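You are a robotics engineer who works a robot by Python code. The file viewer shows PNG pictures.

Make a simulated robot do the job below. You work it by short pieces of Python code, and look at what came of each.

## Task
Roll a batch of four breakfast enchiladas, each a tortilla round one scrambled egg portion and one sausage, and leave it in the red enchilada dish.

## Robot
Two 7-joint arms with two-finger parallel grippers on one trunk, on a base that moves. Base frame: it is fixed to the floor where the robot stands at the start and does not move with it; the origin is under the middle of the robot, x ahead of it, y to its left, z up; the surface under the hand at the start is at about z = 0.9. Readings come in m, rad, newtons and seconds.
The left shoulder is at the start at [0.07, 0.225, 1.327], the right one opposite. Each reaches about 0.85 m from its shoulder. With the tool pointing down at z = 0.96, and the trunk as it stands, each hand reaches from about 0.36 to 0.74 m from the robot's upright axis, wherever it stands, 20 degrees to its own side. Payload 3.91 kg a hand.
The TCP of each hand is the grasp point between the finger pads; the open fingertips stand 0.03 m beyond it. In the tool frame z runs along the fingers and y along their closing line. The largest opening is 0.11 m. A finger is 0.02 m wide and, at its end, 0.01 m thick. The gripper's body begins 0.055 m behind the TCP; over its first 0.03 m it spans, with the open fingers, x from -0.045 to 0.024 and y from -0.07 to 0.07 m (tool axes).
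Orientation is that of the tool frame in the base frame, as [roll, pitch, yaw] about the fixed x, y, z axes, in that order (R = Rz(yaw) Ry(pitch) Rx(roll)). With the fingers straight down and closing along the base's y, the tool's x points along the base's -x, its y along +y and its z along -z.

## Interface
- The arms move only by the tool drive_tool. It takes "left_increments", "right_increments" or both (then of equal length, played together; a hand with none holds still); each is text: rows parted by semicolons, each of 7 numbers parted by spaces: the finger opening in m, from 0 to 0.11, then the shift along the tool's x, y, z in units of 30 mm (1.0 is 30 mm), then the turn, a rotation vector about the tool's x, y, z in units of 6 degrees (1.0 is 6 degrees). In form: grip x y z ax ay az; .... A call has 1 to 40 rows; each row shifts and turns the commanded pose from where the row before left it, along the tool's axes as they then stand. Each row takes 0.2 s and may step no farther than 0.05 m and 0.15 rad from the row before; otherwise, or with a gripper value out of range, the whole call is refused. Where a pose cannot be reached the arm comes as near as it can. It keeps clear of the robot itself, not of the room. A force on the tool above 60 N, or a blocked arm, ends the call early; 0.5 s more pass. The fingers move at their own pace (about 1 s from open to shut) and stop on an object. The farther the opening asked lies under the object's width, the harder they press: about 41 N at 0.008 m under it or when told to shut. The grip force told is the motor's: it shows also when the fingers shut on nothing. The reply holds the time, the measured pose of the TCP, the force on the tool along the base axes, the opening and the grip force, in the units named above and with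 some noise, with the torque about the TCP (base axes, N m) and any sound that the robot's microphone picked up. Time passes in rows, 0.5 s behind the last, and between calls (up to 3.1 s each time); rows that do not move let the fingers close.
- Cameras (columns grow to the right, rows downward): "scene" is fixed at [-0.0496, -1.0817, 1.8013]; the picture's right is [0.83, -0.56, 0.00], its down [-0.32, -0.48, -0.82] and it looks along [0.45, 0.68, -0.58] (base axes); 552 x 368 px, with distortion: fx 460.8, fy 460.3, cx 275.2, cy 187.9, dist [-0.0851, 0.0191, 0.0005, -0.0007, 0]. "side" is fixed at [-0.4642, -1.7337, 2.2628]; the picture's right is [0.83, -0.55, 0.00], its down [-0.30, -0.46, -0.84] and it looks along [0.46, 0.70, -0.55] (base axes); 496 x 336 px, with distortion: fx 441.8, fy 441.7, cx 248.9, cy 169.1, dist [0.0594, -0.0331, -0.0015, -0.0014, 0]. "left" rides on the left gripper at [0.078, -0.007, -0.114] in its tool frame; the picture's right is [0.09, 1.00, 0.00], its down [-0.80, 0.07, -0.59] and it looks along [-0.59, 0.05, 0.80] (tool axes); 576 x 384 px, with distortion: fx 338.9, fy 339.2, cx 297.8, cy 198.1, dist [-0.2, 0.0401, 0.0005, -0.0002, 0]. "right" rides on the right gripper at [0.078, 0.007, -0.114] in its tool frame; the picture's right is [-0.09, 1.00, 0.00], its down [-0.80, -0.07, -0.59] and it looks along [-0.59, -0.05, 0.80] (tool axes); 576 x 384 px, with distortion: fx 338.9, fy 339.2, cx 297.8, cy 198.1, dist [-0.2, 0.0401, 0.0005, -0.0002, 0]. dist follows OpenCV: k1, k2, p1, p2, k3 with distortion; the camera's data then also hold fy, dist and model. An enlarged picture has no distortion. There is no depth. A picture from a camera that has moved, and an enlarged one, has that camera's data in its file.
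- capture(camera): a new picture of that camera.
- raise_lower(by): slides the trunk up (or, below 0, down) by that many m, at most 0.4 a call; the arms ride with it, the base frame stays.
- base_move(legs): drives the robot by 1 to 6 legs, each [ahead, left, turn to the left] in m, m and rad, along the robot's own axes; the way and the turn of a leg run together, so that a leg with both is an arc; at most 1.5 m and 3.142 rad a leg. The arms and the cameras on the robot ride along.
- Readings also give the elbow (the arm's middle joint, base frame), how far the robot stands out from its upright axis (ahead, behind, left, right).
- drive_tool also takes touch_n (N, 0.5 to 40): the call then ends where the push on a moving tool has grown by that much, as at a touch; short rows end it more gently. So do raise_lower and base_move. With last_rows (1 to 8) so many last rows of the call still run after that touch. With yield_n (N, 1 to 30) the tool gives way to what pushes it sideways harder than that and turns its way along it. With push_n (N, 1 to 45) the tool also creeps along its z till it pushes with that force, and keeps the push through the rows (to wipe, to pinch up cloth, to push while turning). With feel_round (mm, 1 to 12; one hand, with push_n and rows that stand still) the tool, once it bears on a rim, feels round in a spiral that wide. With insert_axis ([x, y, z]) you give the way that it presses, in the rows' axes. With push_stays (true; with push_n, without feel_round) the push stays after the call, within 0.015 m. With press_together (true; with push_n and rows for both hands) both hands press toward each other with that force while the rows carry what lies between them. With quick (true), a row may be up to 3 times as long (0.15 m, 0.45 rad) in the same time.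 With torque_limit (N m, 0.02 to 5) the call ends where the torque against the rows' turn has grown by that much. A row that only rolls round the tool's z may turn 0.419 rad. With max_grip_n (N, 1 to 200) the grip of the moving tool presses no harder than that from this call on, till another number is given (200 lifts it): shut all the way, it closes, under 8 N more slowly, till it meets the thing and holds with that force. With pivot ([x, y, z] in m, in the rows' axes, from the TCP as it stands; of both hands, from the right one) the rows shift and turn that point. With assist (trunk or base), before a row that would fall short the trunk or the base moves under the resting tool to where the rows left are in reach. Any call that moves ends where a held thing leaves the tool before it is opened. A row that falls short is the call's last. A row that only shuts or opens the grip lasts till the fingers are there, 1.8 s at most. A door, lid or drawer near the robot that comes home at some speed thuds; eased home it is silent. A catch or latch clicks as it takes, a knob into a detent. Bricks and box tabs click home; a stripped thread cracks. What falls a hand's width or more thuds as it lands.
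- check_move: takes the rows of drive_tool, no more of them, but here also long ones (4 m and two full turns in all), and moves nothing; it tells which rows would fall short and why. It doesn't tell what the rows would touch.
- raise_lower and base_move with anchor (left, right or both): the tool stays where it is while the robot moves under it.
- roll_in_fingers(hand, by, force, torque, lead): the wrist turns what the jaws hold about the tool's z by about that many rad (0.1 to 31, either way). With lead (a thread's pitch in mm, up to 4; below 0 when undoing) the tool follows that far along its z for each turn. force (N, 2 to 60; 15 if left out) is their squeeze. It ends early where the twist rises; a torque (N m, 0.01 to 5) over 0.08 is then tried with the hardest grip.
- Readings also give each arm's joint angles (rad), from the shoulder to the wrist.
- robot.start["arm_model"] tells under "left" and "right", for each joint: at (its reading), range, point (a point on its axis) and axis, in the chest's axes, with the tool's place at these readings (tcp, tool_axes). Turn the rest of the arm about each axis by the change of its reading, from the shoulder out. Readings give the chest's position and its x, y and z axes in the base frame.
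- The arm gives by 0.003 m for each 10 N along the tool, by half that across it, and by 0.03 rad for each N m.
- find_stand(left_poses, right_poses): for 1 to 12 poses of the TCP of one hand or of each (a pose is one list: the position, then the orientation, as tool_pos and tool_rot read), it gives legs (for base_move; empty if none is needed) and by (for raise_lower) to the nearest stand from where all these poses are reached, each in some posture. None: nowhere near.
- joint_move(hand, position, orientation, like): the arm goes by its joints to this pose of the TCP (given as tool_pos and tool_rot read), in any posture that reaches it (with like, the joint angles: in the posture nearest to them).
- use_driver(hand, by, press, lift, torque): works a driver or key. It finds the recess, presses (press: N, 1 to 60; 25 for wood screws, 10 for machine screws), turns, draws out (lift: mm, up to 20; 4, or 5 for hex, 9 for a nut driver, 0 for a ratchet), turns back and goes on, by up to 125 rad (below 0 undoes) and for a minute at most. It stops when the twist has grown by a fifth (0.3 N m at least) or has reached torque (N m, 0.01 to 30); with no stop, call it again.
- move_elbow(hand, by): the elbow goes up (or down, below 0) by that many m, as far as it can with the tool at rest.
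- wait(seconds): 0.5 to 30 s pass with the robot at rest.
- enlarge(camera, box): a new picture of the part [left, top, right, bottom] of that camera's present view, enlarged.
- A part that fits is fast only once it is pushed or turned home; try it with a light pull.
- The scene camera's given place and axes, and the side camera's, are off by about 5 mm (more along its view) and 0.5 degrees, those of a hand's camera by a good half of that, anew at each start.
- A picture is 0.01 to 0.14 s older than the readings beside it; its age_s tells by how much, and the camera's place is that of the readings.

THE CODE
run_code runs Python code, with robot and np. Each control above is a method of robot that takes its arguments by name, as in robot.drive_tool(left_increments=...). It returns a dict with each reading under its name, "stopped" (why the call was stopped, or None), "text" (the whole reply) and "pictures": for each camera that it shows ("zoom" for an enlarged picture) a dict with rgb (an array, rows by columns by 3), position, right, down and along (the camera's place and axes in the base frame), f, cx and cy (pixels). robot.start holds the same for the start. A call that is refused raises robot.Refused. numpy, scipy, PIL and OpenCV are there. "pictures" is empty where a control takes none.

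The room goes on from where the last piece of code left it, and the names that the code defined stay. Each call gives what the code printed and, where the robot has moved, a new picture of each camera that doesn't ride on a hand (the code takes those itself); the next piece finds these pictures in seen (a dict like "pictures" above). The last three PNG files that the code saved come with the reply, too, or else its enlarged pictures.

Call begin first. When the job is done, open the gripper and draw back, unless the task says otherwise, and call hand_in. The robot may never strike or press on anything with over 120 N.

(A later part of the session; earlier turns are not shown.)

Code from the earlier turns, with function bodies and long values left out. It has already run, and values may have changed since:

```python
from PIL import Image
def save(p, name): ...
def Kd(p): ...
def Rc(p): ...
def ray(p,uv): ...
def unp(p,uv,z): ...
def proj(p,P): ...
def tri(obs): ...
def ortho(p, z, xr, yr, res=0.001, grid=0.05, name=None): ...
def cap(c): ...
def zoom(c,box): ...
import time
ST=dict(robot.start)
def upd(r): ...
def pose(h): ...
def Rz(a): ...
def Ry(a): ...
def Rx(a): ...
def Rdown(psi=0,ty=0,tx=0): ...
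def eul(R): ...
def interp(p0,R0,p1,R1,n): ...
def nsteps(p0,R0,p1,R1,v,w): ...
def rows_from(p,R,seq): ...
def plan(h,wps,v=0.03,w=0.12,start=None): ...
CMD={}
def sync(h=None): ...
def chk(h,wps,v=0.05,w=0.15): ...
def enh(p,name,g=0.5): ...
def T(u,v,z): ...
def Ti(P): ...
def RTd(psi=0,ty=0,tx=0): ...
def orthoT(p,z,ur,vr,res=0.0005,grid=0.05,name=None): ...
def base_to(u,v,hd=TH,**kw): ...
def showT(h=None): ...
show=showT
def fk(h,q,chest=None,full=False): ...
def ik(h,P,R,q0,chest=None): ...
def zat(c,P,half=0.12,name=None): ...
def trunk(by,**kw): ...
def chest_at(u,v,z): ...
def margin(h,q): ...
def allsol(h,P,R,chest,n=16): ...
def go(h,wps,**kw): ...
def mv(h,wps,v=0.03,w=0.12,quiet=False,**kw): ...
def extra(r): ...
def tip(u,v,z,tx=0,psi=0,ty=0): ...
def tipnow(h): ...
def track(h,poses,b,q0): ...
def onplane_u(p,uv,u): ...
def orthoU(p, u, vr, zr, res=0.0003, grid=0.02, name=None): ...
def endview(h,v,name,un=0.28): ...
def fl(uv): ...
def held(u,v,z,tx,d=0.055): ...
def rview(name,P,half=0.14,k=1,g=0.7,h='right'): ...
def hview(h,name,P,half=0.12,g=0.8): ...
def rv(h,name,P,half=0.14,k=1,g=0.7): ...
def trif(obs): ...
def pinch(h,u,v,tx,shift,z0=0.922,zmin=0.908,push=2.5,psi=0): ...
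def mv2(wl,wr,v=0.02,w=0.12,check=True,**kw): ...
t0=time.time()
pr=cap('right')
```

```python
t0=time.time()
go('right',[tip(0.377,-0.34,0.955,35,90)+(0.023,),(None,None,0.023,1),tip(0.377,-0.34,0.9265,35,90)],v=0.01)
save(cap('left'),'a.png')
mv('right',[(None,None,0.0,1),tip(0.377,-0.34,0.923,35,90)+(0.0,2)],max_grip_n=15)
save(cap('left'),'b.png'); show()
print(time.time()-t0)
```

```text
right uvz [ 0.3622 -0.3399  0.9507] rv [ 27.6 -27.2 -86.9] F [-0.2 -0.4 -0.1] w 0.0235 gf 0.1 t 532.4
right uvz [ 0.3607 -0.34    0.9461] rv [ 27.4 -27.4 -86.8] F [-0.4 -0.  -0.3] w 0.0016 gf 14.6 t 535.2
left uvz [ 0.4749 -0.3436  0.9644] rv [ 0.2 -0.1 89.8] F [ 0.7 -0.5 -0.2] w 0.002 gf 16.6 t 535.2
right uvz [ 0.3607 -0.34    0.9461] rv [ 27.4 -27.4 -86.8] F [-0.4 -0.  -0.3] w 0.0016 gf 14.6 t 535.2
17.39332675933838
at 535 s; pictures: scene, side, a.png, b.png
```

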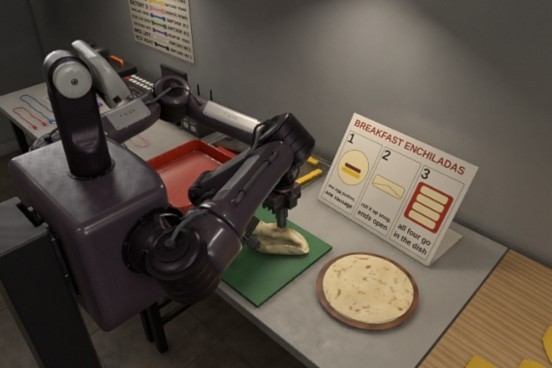

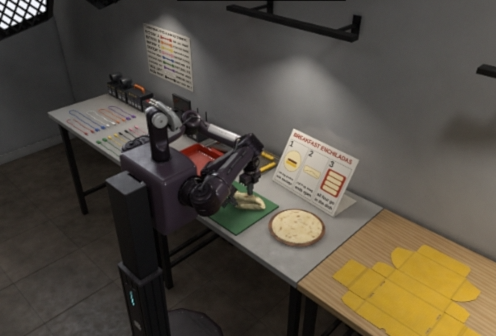

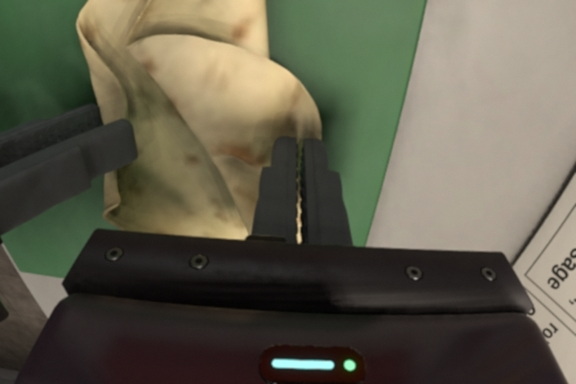

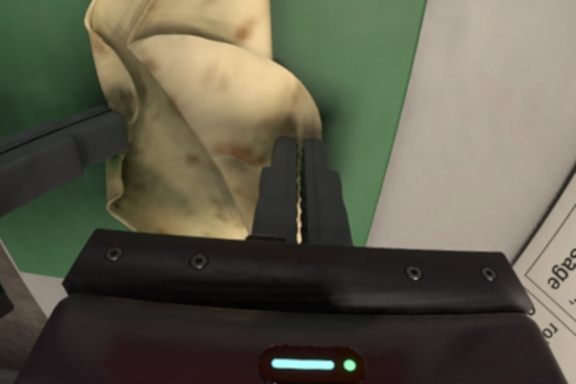

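```python
t0=time.time()
mv2([tip(0.52,-0.343,0.955,10,-90)],[tip(0.345,-0.34,0.955,35,90)],v=0.012)
save(cap('left'),'a.png')
go('left',[tip(0.558,-0.343,0.955,15,-90)],v=0.003,touch_n=2)
save(cap('left'),'b.png'); zat('scene',T(0.44,-0.34,0.95),0.18,'c.png'); show(); print(tipnow('left'),tipnow('right'))
print(time.time()-t0)
```

```text
NOT MOVED left hand would fall short: row 5 (row 5: joint 3 at its end (1 is at the shoulder); short by 0.005 m and 0.017 rad; another posture of the arm reaches the last pose; with assist the robot looks for a place from which the rows are in reach)
Traceback (most recent call last):
  File "code103", line 3, in <module>
    mv2([tip(0.52,-0.343,0.955,10,-90)],[tip(0.345,-0.34,0.955,35,90)],v=0.012)
    ~~~^^^^^^^^^^^^^^^^^^^^^^^^^^^^^^^^^^^^^^^^^^^^^^^^^^^^^^^^^^^^^^^^^^^^^^^^
  File "code95", line 17, in mv2
    if 'every row' not in r['text']: print('NOT MOVED',r['text']); raise RuntimeError('unreachable')
                                                                   ^^^^^^^^^^^^^^^^^^^^^^^^^^^^^^^^^
RuntimeError: unreachable
at 535 s; pictures: scene, side
```

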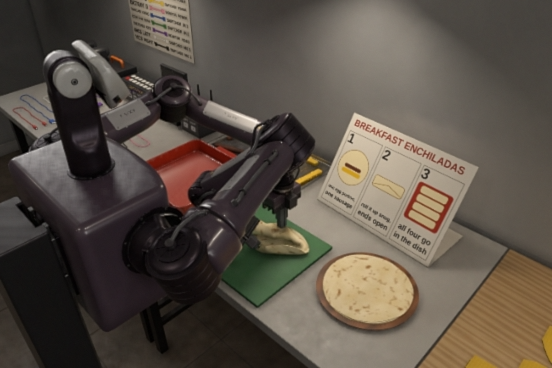

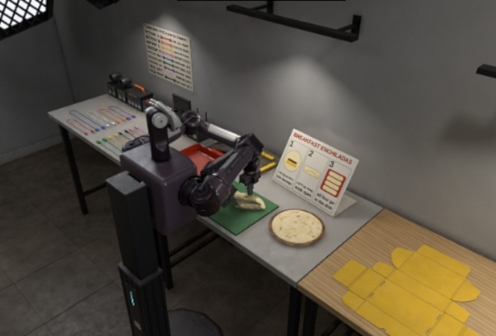

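```python
t0=time.time()
mv2([tip(0.505,-0.343,0.955,0,-90)],[tip(0.33,-0.34,0.955,35,90)],v=0.012)
save(cap('left'),'a.png')
go('left',[tip(0.543,-0.343,0.955,0,-90)],v=0.003,touch_n=2)
save(cap('left'),'b.png'); zat('scene',T(0.44,-0.34,0.95),0.18,'c.png'); show(); print(tipnow('left'),tipnow('right'))
print(time.time()-t0)
```

```text
left uvz [ 0.5053 -0.3444  0.9833] rv [ 0.3 -0.  89.8] F [-0.1  0.1  0.1] w 0.002 gf 16.8 t 537.2
right uvz [ 0.3133 -0.3399  0.9786] rv [ 27.2 -27.2 -87.1] F [ 0.2 -0.   0.7] w 0.0016 gf 15.0 t 537.2
  >> stopped in row 13 (left hand): the force on the tool changed by as much as was asked; the commanded pose now lies on the row's line, as far along as the tool got
left uvz [ 0.5405 -0.3456  0.9855] rv [ 0.3 -0.  90. ] F [-1.5  0.3 -0.2] w 0.002 gf 16.6 t 541.3
left uvz [ 0.5405 -0.3456  0.9855] rv [ 0.3 -0.  90. ] F [-1.5  0.3 -0.2] w 0.002 gf 16.6 t 541.3
right uvz [ 0.3164 -0.3396  0.9777] rv [ 27.4 -27.4 -87. ] F [ 3.2 -0.7 -1.5] w 0.0012 gf 14.7 t 541.3
[ 0.5404 -0.3457  0.9555] [ 0.3336 -0.3396  0.9531]
26.62230372428894
at 541 s; pictures: scene, side, a.png, b.png, c.png
```

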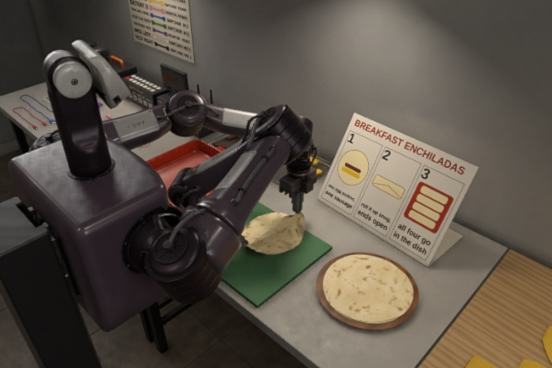

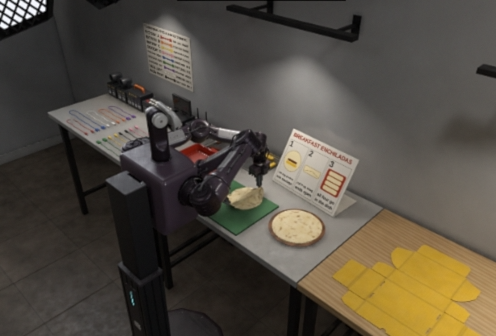

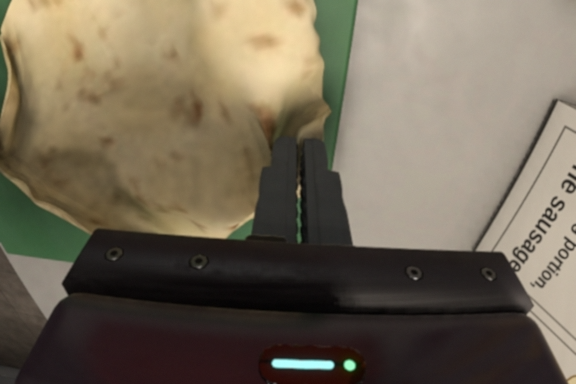

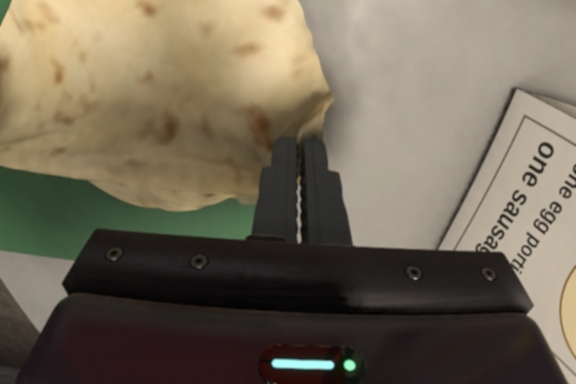

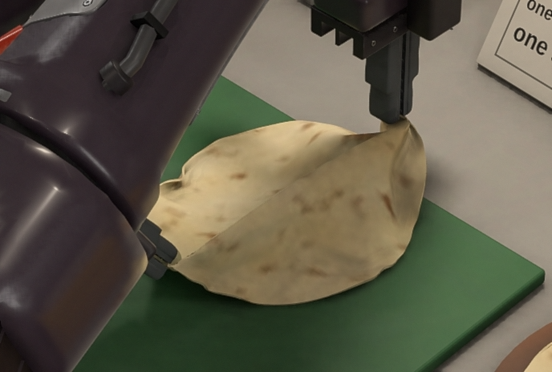

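```python
t0=time.time()
sync()
go('left',[tip(0.535,-0.343,0.955,0,-90)],v=0.004)
base_to(-0.125,-0.36); show()
ul=tipnow('left')[0]; ur=tipnow('right')[0]; vl=tipnow('left')[1]; vr=tipnow('right')[1]
mv2([tip(ul,vl,0.92,0,-90)],[tip(ur,vr,0.926,45,90)],v=0.01)
mv2([tip(ul+0.003,vl,0.92,0,-90)+(0.016,),None,None,None,None,None,tip(ul+0.02,vl,0.925,0,-90),tip(ul+0.02,vl,0.99,0,-90)],[tip(ur,vr,0.929,45,90)+(0.016,),None,None,None,None,None,tip(ur-0.02,vr,0.935,40,90),tip(ur-0.02,vr,0.99,30,90)],max_grip_n=200)
zat('scene',T(0.39,-0.34,0.92),0.18,'c.png'); save(cap('left'),'a.png')
print(time.time()-t0)
```

```text
left uvz [ 0.5363 -0.3424  0.9844] rv [-0.1  0.1 90. ] F [-1.3  0.2  1. ] w 0.002 gf 16.3 t 542.0
base [-0.1284 -0.3644  0.    ] 11.917522138721123
left uvz [ 0.4873 -0.3448  0.9854] rv [-0.1  0.1 89.8] F [-2.1 -0.2 -0.8] w 0.002 gf 15.9 t 544.3
right uvz [ 0.2672 -0.3412  0.9796] rv [ 27.4 -27.4 -87. ] F [2.  0.5 0. ] w 0.0016 gf 14.8 t 544.3
left uvz [ 0.4868 -0.3451  0.9504] rv [-0.1  0.1 90. ] F [-1.4  0.6  2.3] w 0.002 gf 16.6 t 546.2
right uvz [ 0.2641 -0.3413  0.948 ] rv [ 34.9 -34.9 -85.1] F [0.7 0.7 0. ] w 0.0016 gf 14.6 t 546.2
left uvz [ 0.5087 -0.3435  1.0203] rv [-0.1  0.1 90. ] F [0.2 0.3 0. ] w 0.0159 gf 0.1 t 549.9
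right uvz [ 0.2495 -0.343   1.016 ] rv [ 23.4 -24.  -87.9] F [ 0.6  0.2 -0.1] w 0.0167 gf 0.0 t 549.9
39.36989641189575
at 550 s; pictures: scene, side, c.png, a.png
```

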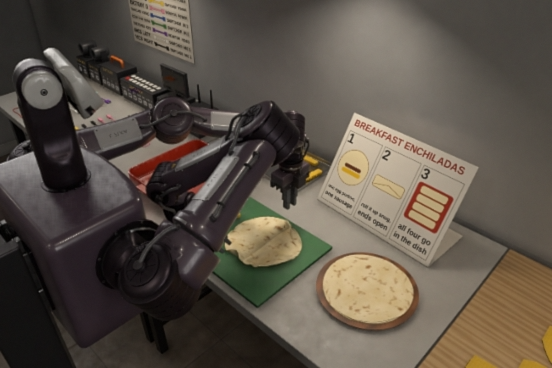

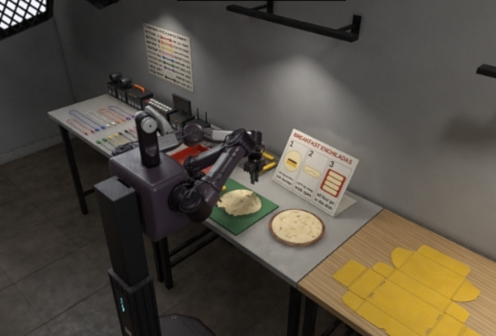

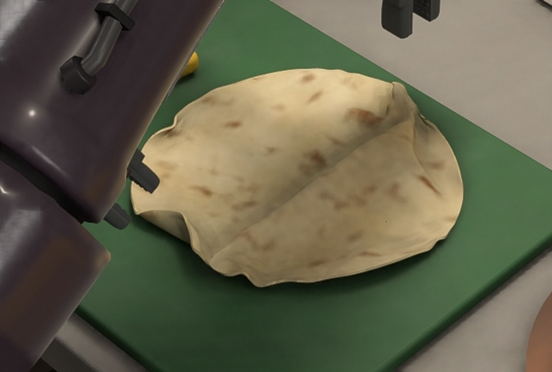

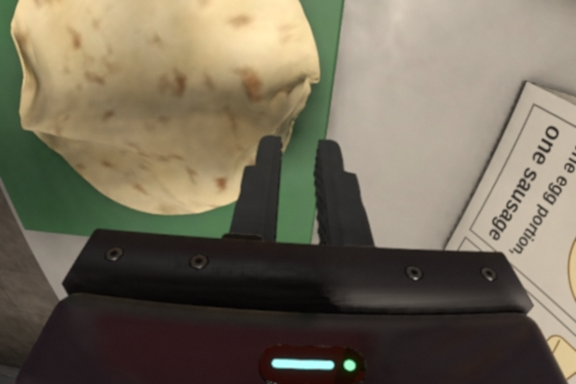

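```python
t0=time.time()
go('right',[tip(0.30,-0.48,1.06,5,45),tip(0.34,-0.58,1.08,-20,0)],w=0.15)
go('left',[tip(0.42,-0.30,1.04,0,-45),tip(0.36,-0.2,1.08,10,0)+(0.11,)],w=0.15)
trunk(0.03)
base_to(-0.11,-0.05)
go('right',[tip(0.345,-0.34,1.06,0)+(0.11,)])
pt=cap('right'); orthoT(pt,0.915,(0.23,0.54),(-0.49,-0.13),0.0005,0.02,name='a.png'); zat('scene',T(0.39,-0.33,0.92),0.18,'c.png')
print(time.time()-t0)
```

```text
right uvz [ 0.3389 -0.5906  1.108 ] rv [-20.2   0.2  -0.1] F [-0.5  0.1 -0.4] w 0.0167 gf 0.0 t 553.5
left uvz [ 0.3582 -0.1932  1.1094] rv [10.1  0.   0.2] F [-0.9  0.6  0.2] w 0.1098 gf 0.1 t 557.1
trunk [-0.813, 0.127] [-0.0436, -0.3798, 1.3179]
base [-0.1131 -0.0482  0.    ] 12.08940947726037
right uvz [ 0.344  -0.3407  1.0903] rv [0.  0.2 0.3] F [0.  0.2 0. ] w 0.108 gf 1.9 t 562.1
17.33334970474243
at 562 s; pictures: scene, side, a.png, c.png
```

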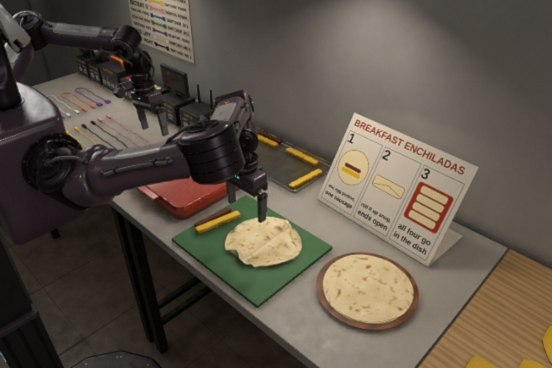

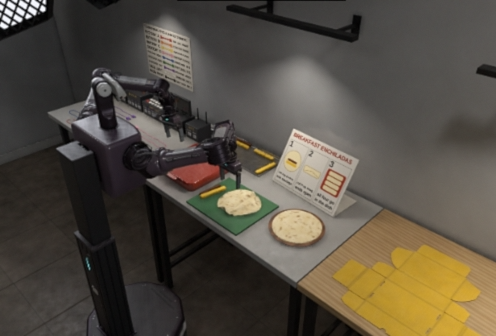

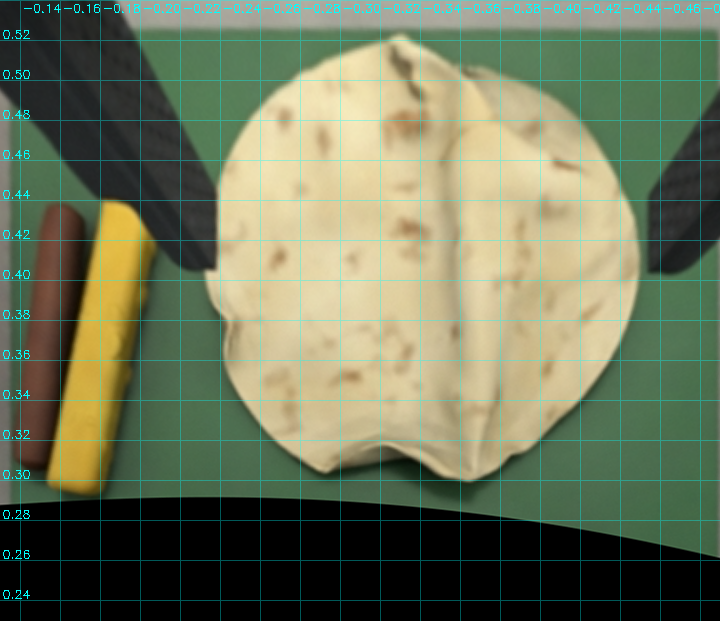

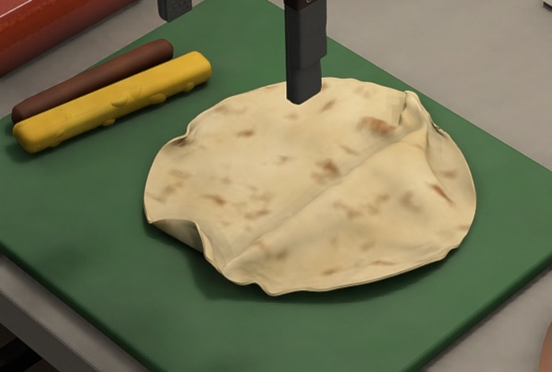

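```python
t0=time.time()
def spread(h,u,v,psi,sgn,o0=0.04,o1=0.105,lean=1.2,n=8):
    # (u,v): inner face of pinning finger; sgn=+1: sweeper is the +y finger
    d=Rz(psi)@np.array([0,sgn,0.]); tx=-sgn*lean
    def pz(o,z): return tip(u+d[0]*o/2,v+d[1]*o/2,z+(o/2)*np.sin(np.radians(lean)),tx,psi)
    go(h,[pz(o0,0.96)+(o0,),(None,None,o0,1),pz(o0,0.925)],w=0.15,quiet=True,max_grip_n=200)
    mv(h,[pz(o0,0.909)],v=0.003,touch_n=3,quiet=True)
    z=tipnow(h)[2]-(o0/2)*np.sin(np.radians(lean))-0.0005
    mv(h,[(None,None,o0+0.008,1)]+[pz(o1-0.008,z)+(o1,n),pz(o1,z)+(o1,1),(None,None,o1,1),pz(o1,0.96)])
spread('right',0.385,-0.325,90,+1)
zat('scene',T(0.39,-0.33,0.92),0.18,'a.png')
spread('right',0.43,-0.348,90,-1)
zat('scene',T(0.39,-0.33,0.92),0.18,'b.png')
print(time.time()-t0)
```

```text
>> stopped in row 6 (right hand): the force on the tool changed by as much as was asked; the commanded pose now lies on the row's line, as far along as the tool got
right uvz [ 0.3346 -0.325   0.9905] rv [ -1.    0.9 -89.7] F [-0.1 -0.4  0.1] w 0.105 gf 0.1 t 570.7
  >> stopped in row 6 (right hand): the force on the tool changed by as much as was asked; the commanded pose now lies on the row's line, as far along as the tool got
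right uvz [ 0.4838 -0.3498  0.9924] rv [  0.8  -0.6 -89.8] F [-0.7 -0.6  0. ] w 0.1051 gf 0.1 t 578.2
47.76717209815979
at 578 s; pictures: scene, side, a.png, b.png
```

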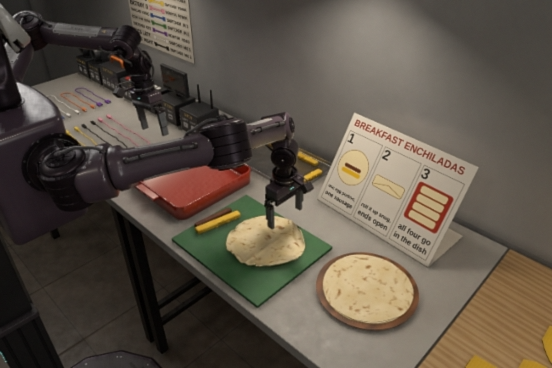

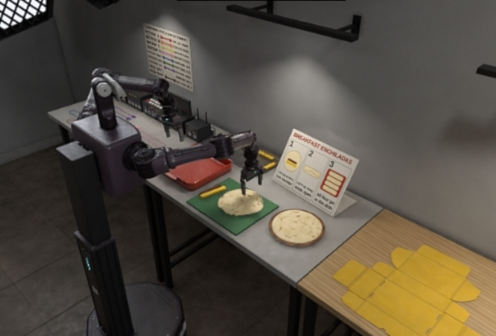

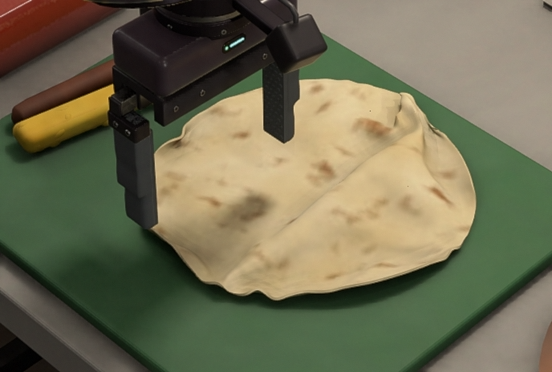

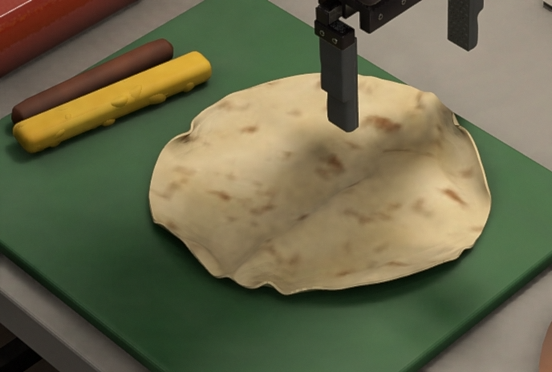

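```python
t0=time.time()
go('right',[tip(0.40,-0.33,1.02,0,45),tip(0.35,-0.35,1.06,0)+(0.11,)],w=0.15)
pt=cap('right'); orthoT(pt,0.915,(0.26,0.54),(-0.49,-0.2),0.0004,0.02,name='a.png')
z=zat('right',T(0.49,-0.34,0.92),0.06); Image.fromarray(z['rgb'][::-1,::-1].copy()).save('c.png')
go('right',[tip(0.33,-0.18,1.03,0)])
pt=cap('right'); orthoT(pt,0.925,(0.26,0.46),(-0.26,-0.10),0.0003,0.02,name='b.png')
print(time.time()-t0)
```

```text
right uvz [ 0.3513 -0.3506  1.0901] rv [-0.1 -0.1 -0. ] F [1.  0.1 0. ] w 0.1089 gf 0.1 t 581.9
right uvz [ 0.3328 -0.1794  1.061 ] rv [ 0.  -0.1  0.1] F [0.  0.6 0.1] w 0.1089 gf 0.0 t 584.0
16.12509536743164
at 584 s; pictures: scene, side, a.png, c.png, b.png
```

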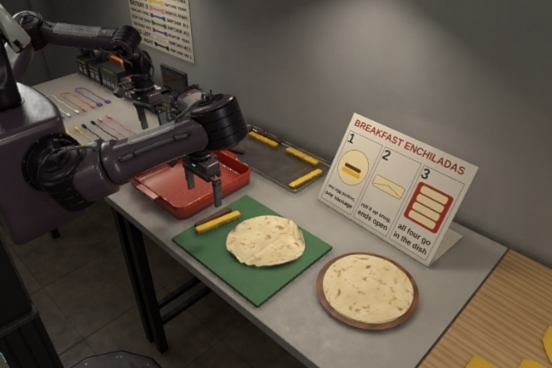

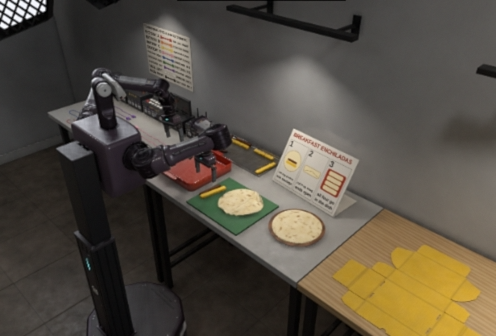

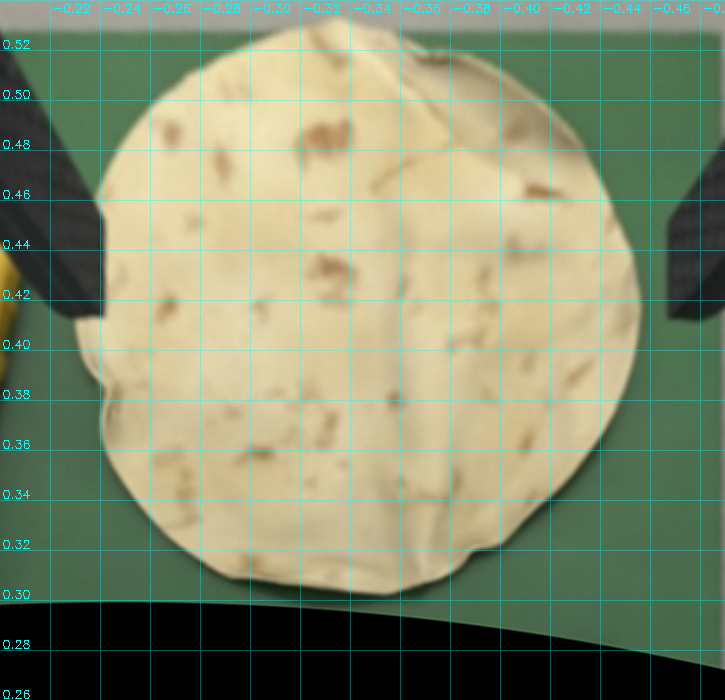

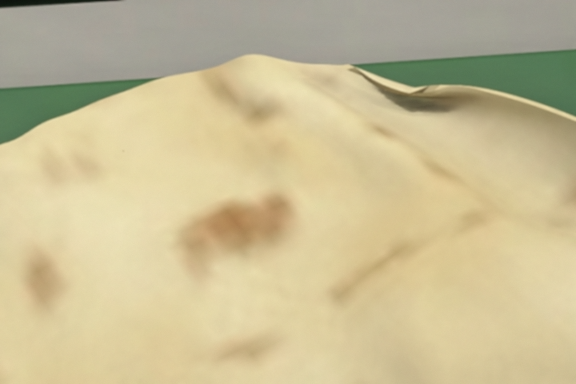

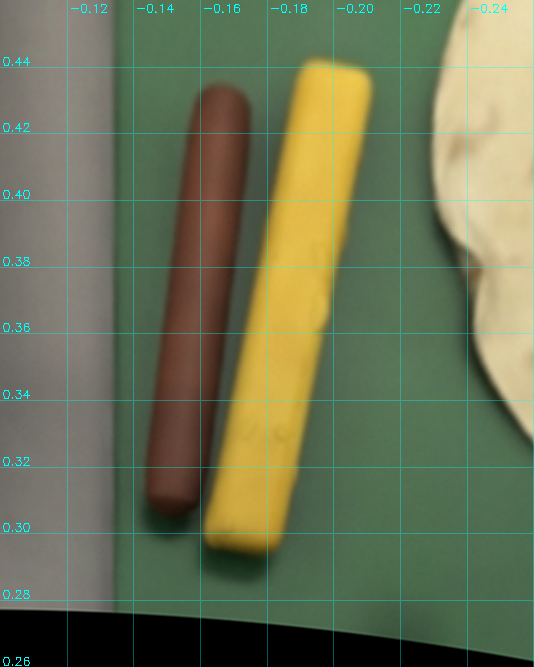

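```python
t0=time.time()
go('right',[tip(0.42,-0.33,1.0,0,40)+(0.04,)],w=0.15)
spread('right',0.447,-0.352,50,-1,o1=0.10)
go('right',[tip(0.39,-0.25,0.99,0,0)+(0.072,),tip(0.369,-0.174,0.96,0,-10),tip(0.369,-0.174,0.9145,0,-10)],w=0.15,v=0.02)
mv('right',[(None,None,0.052,1)],max_grip_n=200)
mv('right',[(None,None,0.02,1),(None,None,0.02,2)],max_grip_n=5)
save(cap('right'),'a.png'); zat('scene',T(0.39,-0.33,0.92),0.2,'b.png')
print(time.time()-t0)
```

```text
right uvz [ 0.422  -0.3309  1.0295] rv [  0.3   0.1 -39.9] F [ 0.4 -0.3  0.2] w 0.04 gf 0.2 t 586.2
  >> stopped in row 6 (right hand): the force on the tool changed by as much as was asked; the commanded pose now lies on the row's line, as far along as the tool got
right uvz [ 0.4855 -0.3847  0.992 ] rv [  1.   -0.6 -49.6] F [-0.6  0.6  0.4] w 0.1 gf 0.1 t 593.0
right uvz [ 0.3719 -0.1735  0.9444] rv [ 0.3  0.1 10.4] F [-0.2  0.1 -0.3] w 0.0722 gf 0.0 t 597.3
right uvz [ 0.3712 -0.1736  0.9443] rv [ 0.4  0.1 10.4] F [-0.5  0.   0.1] w 0.0518 gf 0.3 t 598.3
right uvz [ 0.3718 -0.1735  0.9446] rv [ 0.2  0.2 10.2] F [ 0.1  0.1 -1.2] w 0.046 gf 6.0 t 604.3
38.29207372665405
at 605 s; pictures: scene, side, a.png, b.png
```

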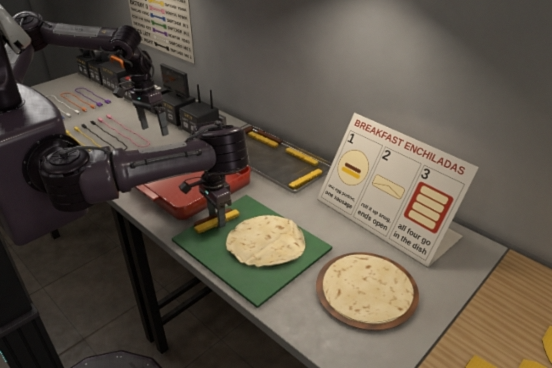

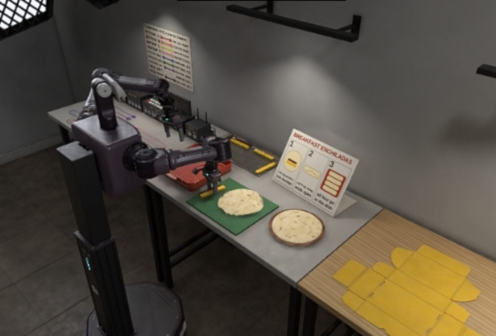

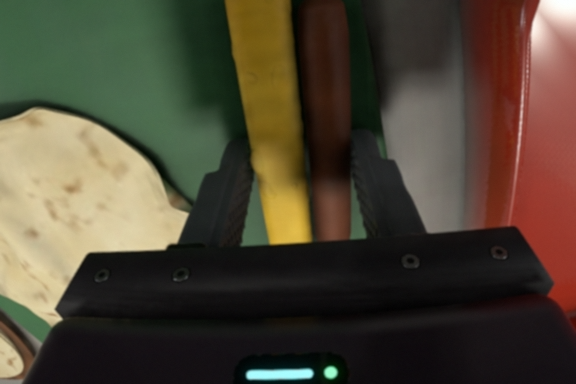

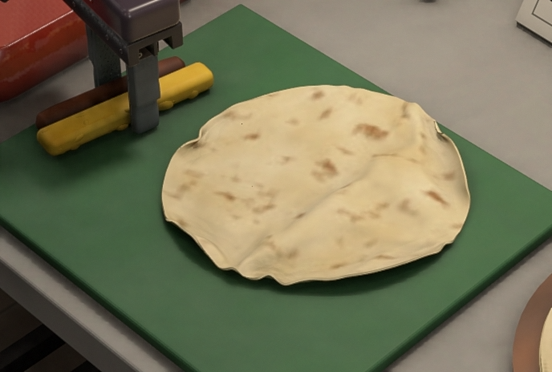

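```python
t0=time.time()
go('right',[tip(0.369,-0.174,0.935,0,-10)],v=0.008)
if ST['right_gripper_force']>3 and not ST['stopped']:
    go('right',[tip(0.415,-0.376,0.935,0,0),tip(0.415,-0.376,0.9165,0,0)],v=0.015)
    mv('right',[(None,None,0.058,1),(None,None,0.058,1),tip(0.415,-0.376,0.95,0,0),tip(0.36,-0.36,1.05,0,0)+(0.11,)],max_grip_n=200)
pt=cap('right'); orthoT(pt,0.915,(0.26,0.54),(-0.49,-0.2),0.0004,0.02,name='a.png'); zat('scene',T(0.41,-0.35,0.92),0.18,'b.png')
print(time.time()-t0)
```

```text
right uvz [ 0.3708 -0.1739  0.9641] rv [ 0.1  0.2 10.3] F [-0.  -0.6 -1.1] w 0.046 gf 5.8 t 608.3
right uvz [ 0.417  -0.3777  0.9471] rv [-0.1  0.1  0.3] F [-0.1 -0.5  0.1] w 0.046 gf 5.4 t 612.6
right uvz [ 0.361  -0.3611  1.0818] rv [0.2 0.2 0.2] F [-0.1 -0.7 -0.4] w 0.1101 gf 0.2 t 615.4
26.13016128540039
at 615 s; pictures: scene, side, a.png, b.png
```

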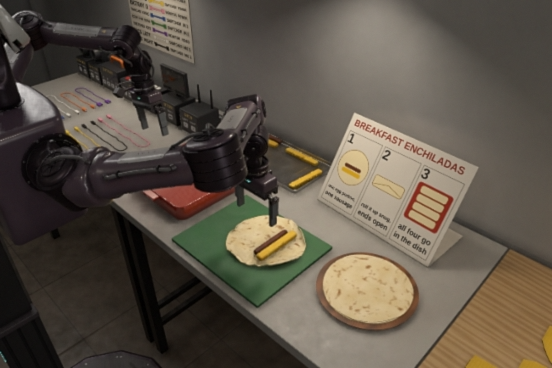

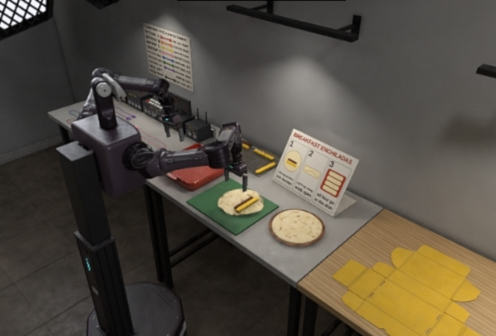

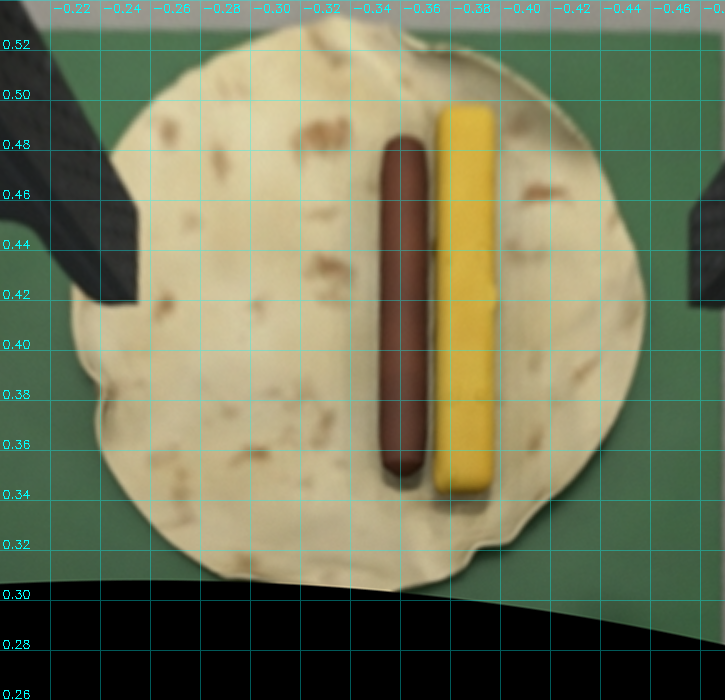

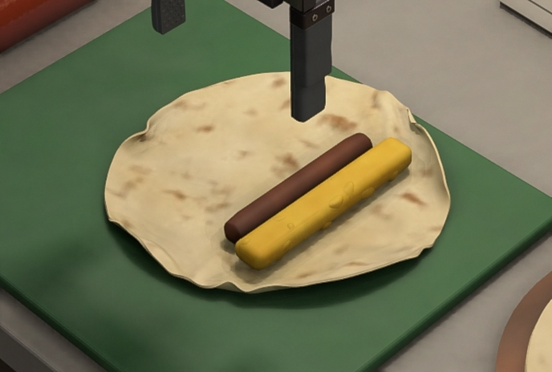

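```python
t0=time.time()
go('right',[tip(0.417,-0.451,0.95,0)+(0.021,),(None,None,0.021,1)],max_grip_n=200)
save(cap('right'),'a.png')
pinch('right',0.417,-0.451,-3,0.006,z0=0.926)
if ST['right_gripper_width']>0.001:
    go('right',[tip(0.417,-0.432,0.938,3),tip(0.417,-0.412,0.954,15),tip(0.417,-0.392,0.957,28)],v=0.008)
save(cap('right'),'b.png'); zat('scene',T(0.41,-0.38,0.93),0.15,'c.png')
print(time.time()-t0)
```

```text
right uvz [ 0.4171 -0.4515  0.9831] rv [0.4 0.1 0.2] F [-0.3 -1.  -1.1] w 0.0215 gf 0.0 t 617.1
  >> stopped in row 9 (right hand): the force on the tool changed by as much as was asked; the commanded pose now lies on the row's line, as far along as the tool got
right uvz [ 0.4179 -0.4531  0.944 ] rv [-3.   0.1  0.2] F [ 0.5 -1.1  3.3] w 0.0212 gf 0.0 t 621.5
right uvz [ 0.4171 -0.4477  0.9433] rv [-2.7 -0.2  0. ] F [-0.5 -2.3  5.4] w 0.0019 gf 16.9 t 624.0
tip [ 0.4173 -0.4463  0.9133]
right uvz [ 0.4186 -0.3793  0.9798] rv [28.3 -0.1  0.1] F [0. 0. 0.] w 0.0018 gf 16.9 t 627.4
49.150373458862305
at 627 s; pictures: scene, side, a.png, b.png, c.png
```

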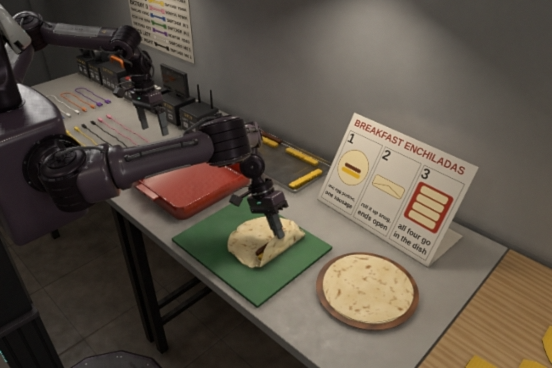

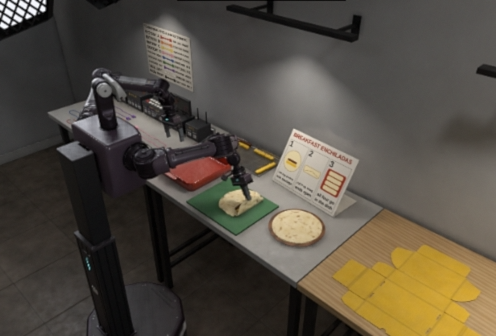

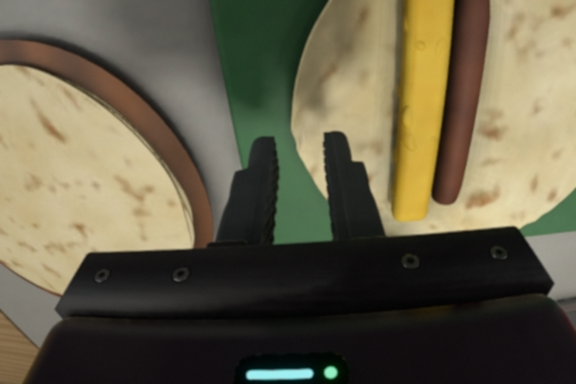

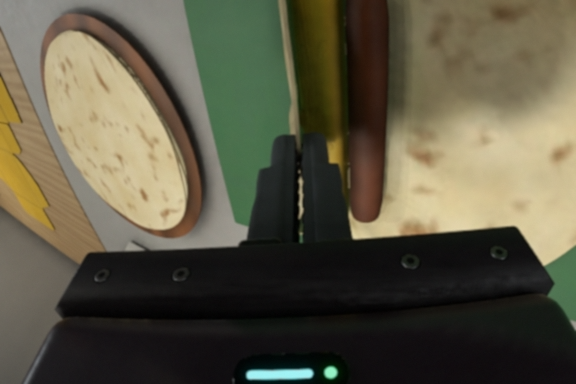

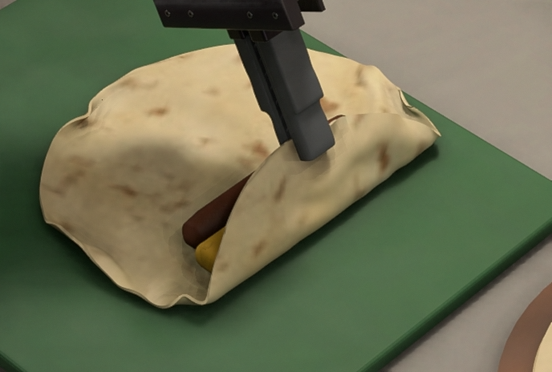

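```python
t0=time.time()
go('right',[tip(0.417,-0.377,0.952,38),tip(0.417,-0.365,0.945,42)],v=0.005)
zat('scene',T(0.41,-0.38,0.93),0.15,'a.png')
mv('right',[tip(0.417,-0.365,0.947,42)+(0.012,1),(None,None,0.012,1),tip(0.417,-0.345,0.955,40),tip(0.40,-0.34,1.0,20),tip(0.36,-0.37,1.04,0)+(0.11,)],max_grip_n=200,v=0.015)
pt=cap('right'); orthoT(pt,0.93,(0.29,0.54),(-0.45,-0.2),0.0004,0.02,name='b.png'); zat('scene',T(0.41,-0.38,0.93),0.15,'c.png')
print(time.time()-t0)
```

```text
right uvz [ 0.4201 -0.3459  0.9628] rv [42.1  0.5  0.2] F [-0.4 -0.4  0.8] w 0.0019 gf 16.9 t 629.7
right uvz [ 0.3605 -0.3694  1.0666] rv [-0.1 -0.3  0.2] F [ 0.3 -0.2  1.3] w 0.1101 gf 0.1 t 632.8
27.008620262145996
at 633 s; pictures: scene, side, a.png, b.png, c.png
```

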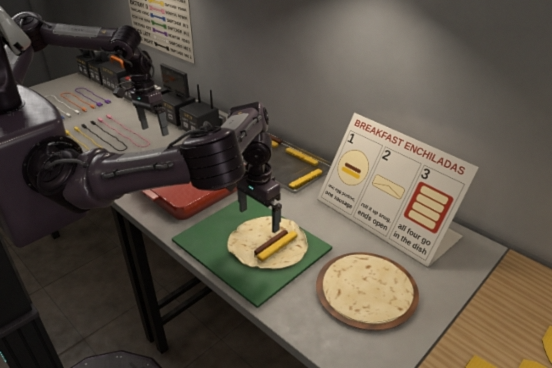

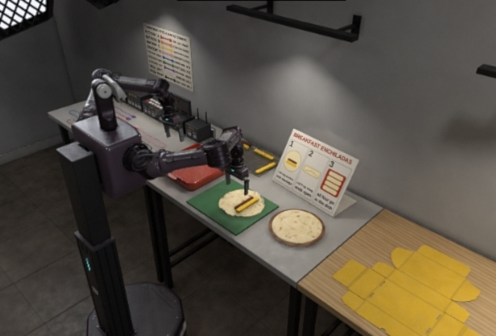

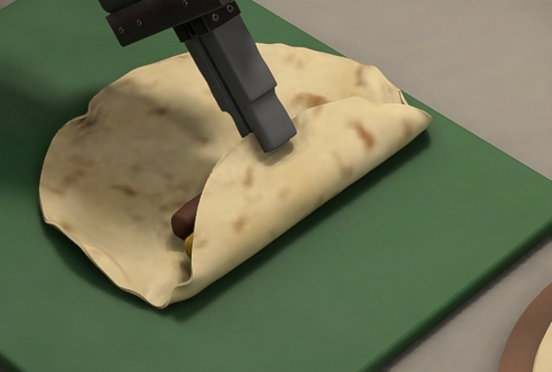

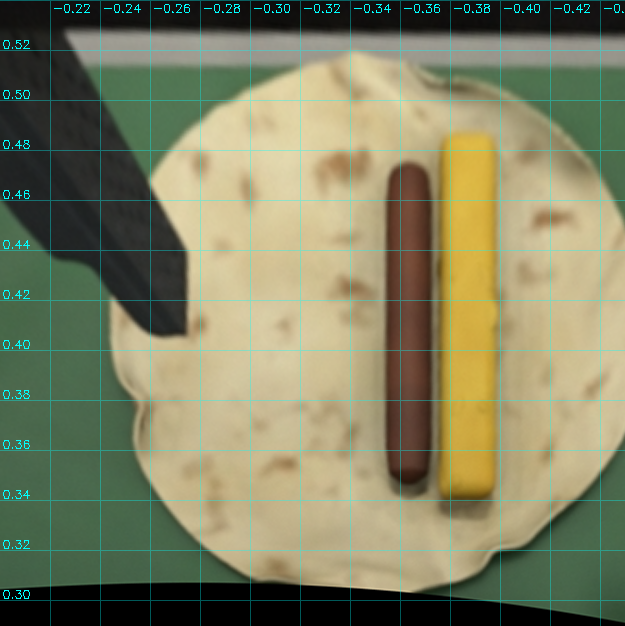

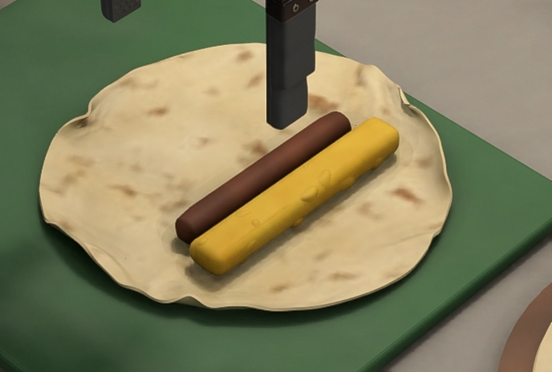

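```python
t0=time.time()
go('right',[tip(0.414,-0.375,0.96,0)+(0.062,),(None,None,0.062,1),tip(0.414,-0.375,0.9165,0)],v=0.02,max_grip_n=200)
mv('right',[(None,None,0.051,1),tip(0.414,-0.349,0.9165,0)+(None,6)])
mv('right',[tip(0.414,-0.351,0.9165,0)+(0.058,1),(None,None,0.058,1),tip(0.414,-0.351,0.95,0),tip(0.37,-0.38,1.03,0)+(0.021,)])
pt=cap('right'); orthoT(pt,0.917,(0.29,0.54),(-0.48,-0.2),0.0004,0.02,name='a.png'); zat('scene',T(0.41,-0.36,0.93),0.15,'c.png')
print(time.time()-t0)
```

```text
right uvz [ 0.4154 -0.3761  0.944 ] rv [-0.1  0.1  0.2] F [ 0.6 -0.5  2.4] w 0.0618 gf 0.1 t 635.1
right uvz [ 0.4151 -0.3507  0.9437] rv [0.1 0.1 0.3] F [ 0.1 -2.5  3.5] w 0.0508 gf 0.5 t 637.3
right uvz [ 0.3689 -0.3803  1.0583] rv [0.  0.  0.3] F [ 0.5 -0.1 -0.6] w 0.0206 gf 0.1 t 640.1
25.854875087738037
at 640 s; pictures: scene, side, a.png, c.png
```

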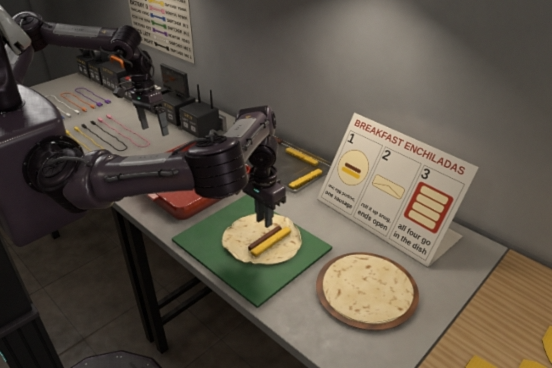

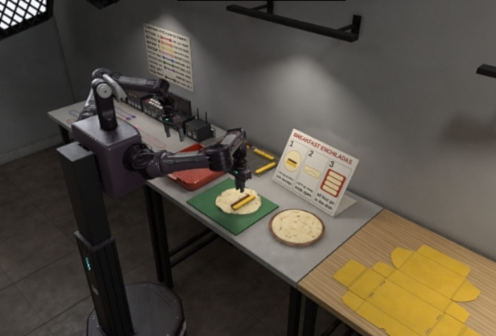

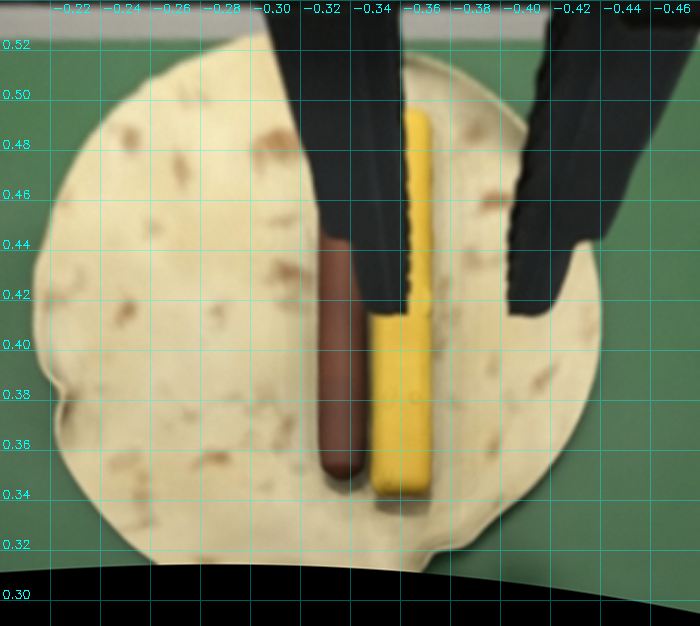

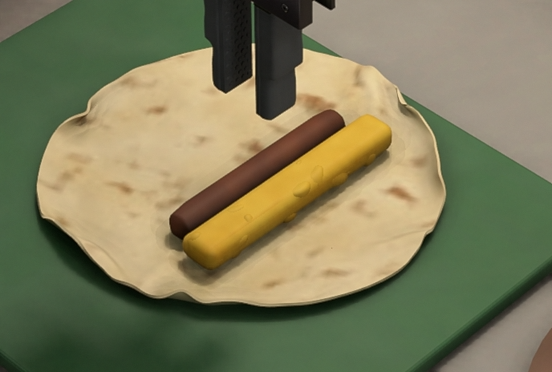

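```python
t0=time.time()
def settle(h=None):
    upd(robot.wait(seconds=0.5))
    for hh in ([h] if h else ['left','right']):
        d=Ti(pose(hh)[0]-CMD[hh][0]); print('offset',hh,np.round(d,4))
        if np.abs(d).max()>0.0012: CMD[hh]=(pose(hh)[0],CMD[hh][1])
go('right',[tip(0.417,-0.432,0.95,0)]); settle('right')
pinch('right',0.417,-0.4325,-3,0.006,z0=0.926)
if ST['right_gripper_width']>0.001:
    go('right',[tip(0.417,-0.411,0.942,3),tip(0.417,-0.388,0.961,15),tip(0.417,-0.362,0.964,28),tip(0.417,-0.335,0.956,38),tip(0.417,-0.312,0.947,42)],v=0.009)
save(cap('right'),'b.png'); zat('scene',T(0.41,-0.34,0.93),0.15,'c.png')
print(tipnow('right'),time.time()-t0)
```

```text
right uvz [ 0.4176 -0.4344  0.9764] rv [0.  0.  0.3] F [-0.2  1.  -0.2] w 0.0206 gf 0.0 t 641.5
offset right [ 0.0011 -0.0023 -0.0037]
  >> stopped in row 8 (right hand): the force on the tool changed by as much as was asked; the commanded pose now lies on the row's line, as far along as the tool got
right uvz [ 0.4177 -0.4326  0.9443] rv [-2.8 -0.2  0.3] F [ 1.6 -1.6  4.2] w 0.0205 gf 1.0 t 646.0
right uvz [ 0.4167 -0.4271  0.944 ] rv [-2.6  0.2  0.5] F [ 0.2 -1.3  1.8] w 0.0006 gf 1.1 t 651.8
tip [ 0.4166 -0.4257  0.914 ]
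[ 0.4166 -0.4257  0.914 ] 38.581212759017944
at 652 s; pictures: scene, side, b.png, c.png
```

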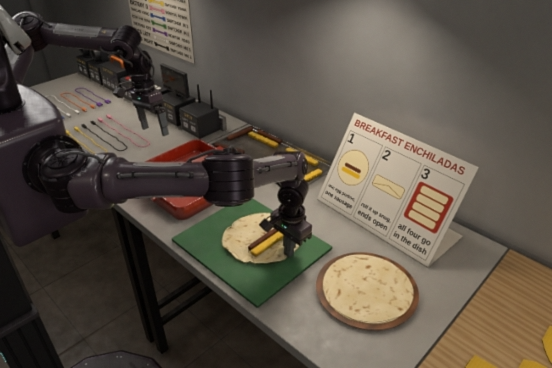

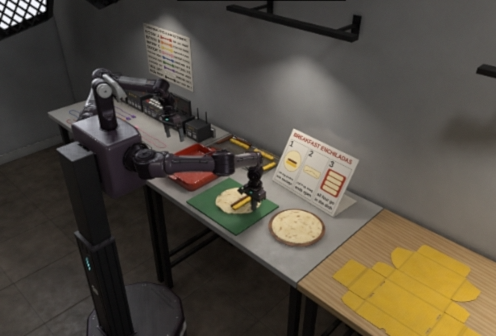

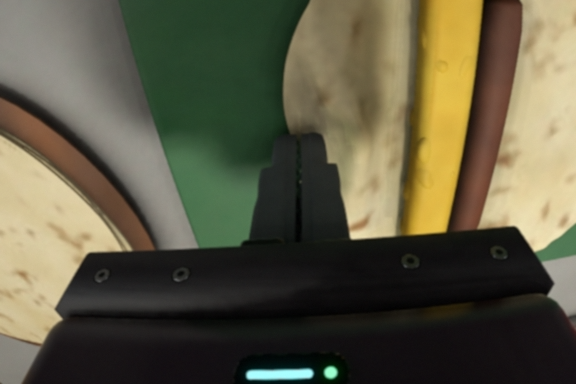

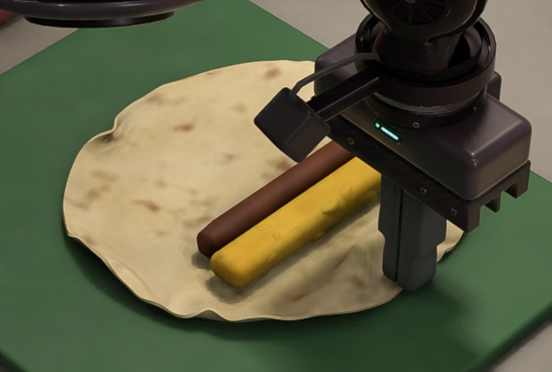

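```python
t0=time.time()
mv('right',[tip(0.417,-0.428,0.925,-3)+(0.0,1),tip(0.417,-0.428,0.945,0)+(0.03,2),(None,None,0.03,1)],max_grip_n=200)
pt=cap('right'); orthoT(pt,0.915,(0.36,0.48),(-0.48,-0.33),0.0002,0.02,name='a.png'); zat('scene',T(0.41,-0.41,0.93),0.1,'c.png')
print(tipnow('right'),time.time()-t0)
```

```text
right uvz [ 0.4182 -0.4273  0.974 ] rv [-0.1  0.1  0.4] F [-0.2 -0.8  0.5] w 0.03 gf 0.0 t 653.0
[ 0.4181 -0.4272  0.944 ] 8.99718427658081
at 653 s; pictures: scene, side, a.png, c.png
```

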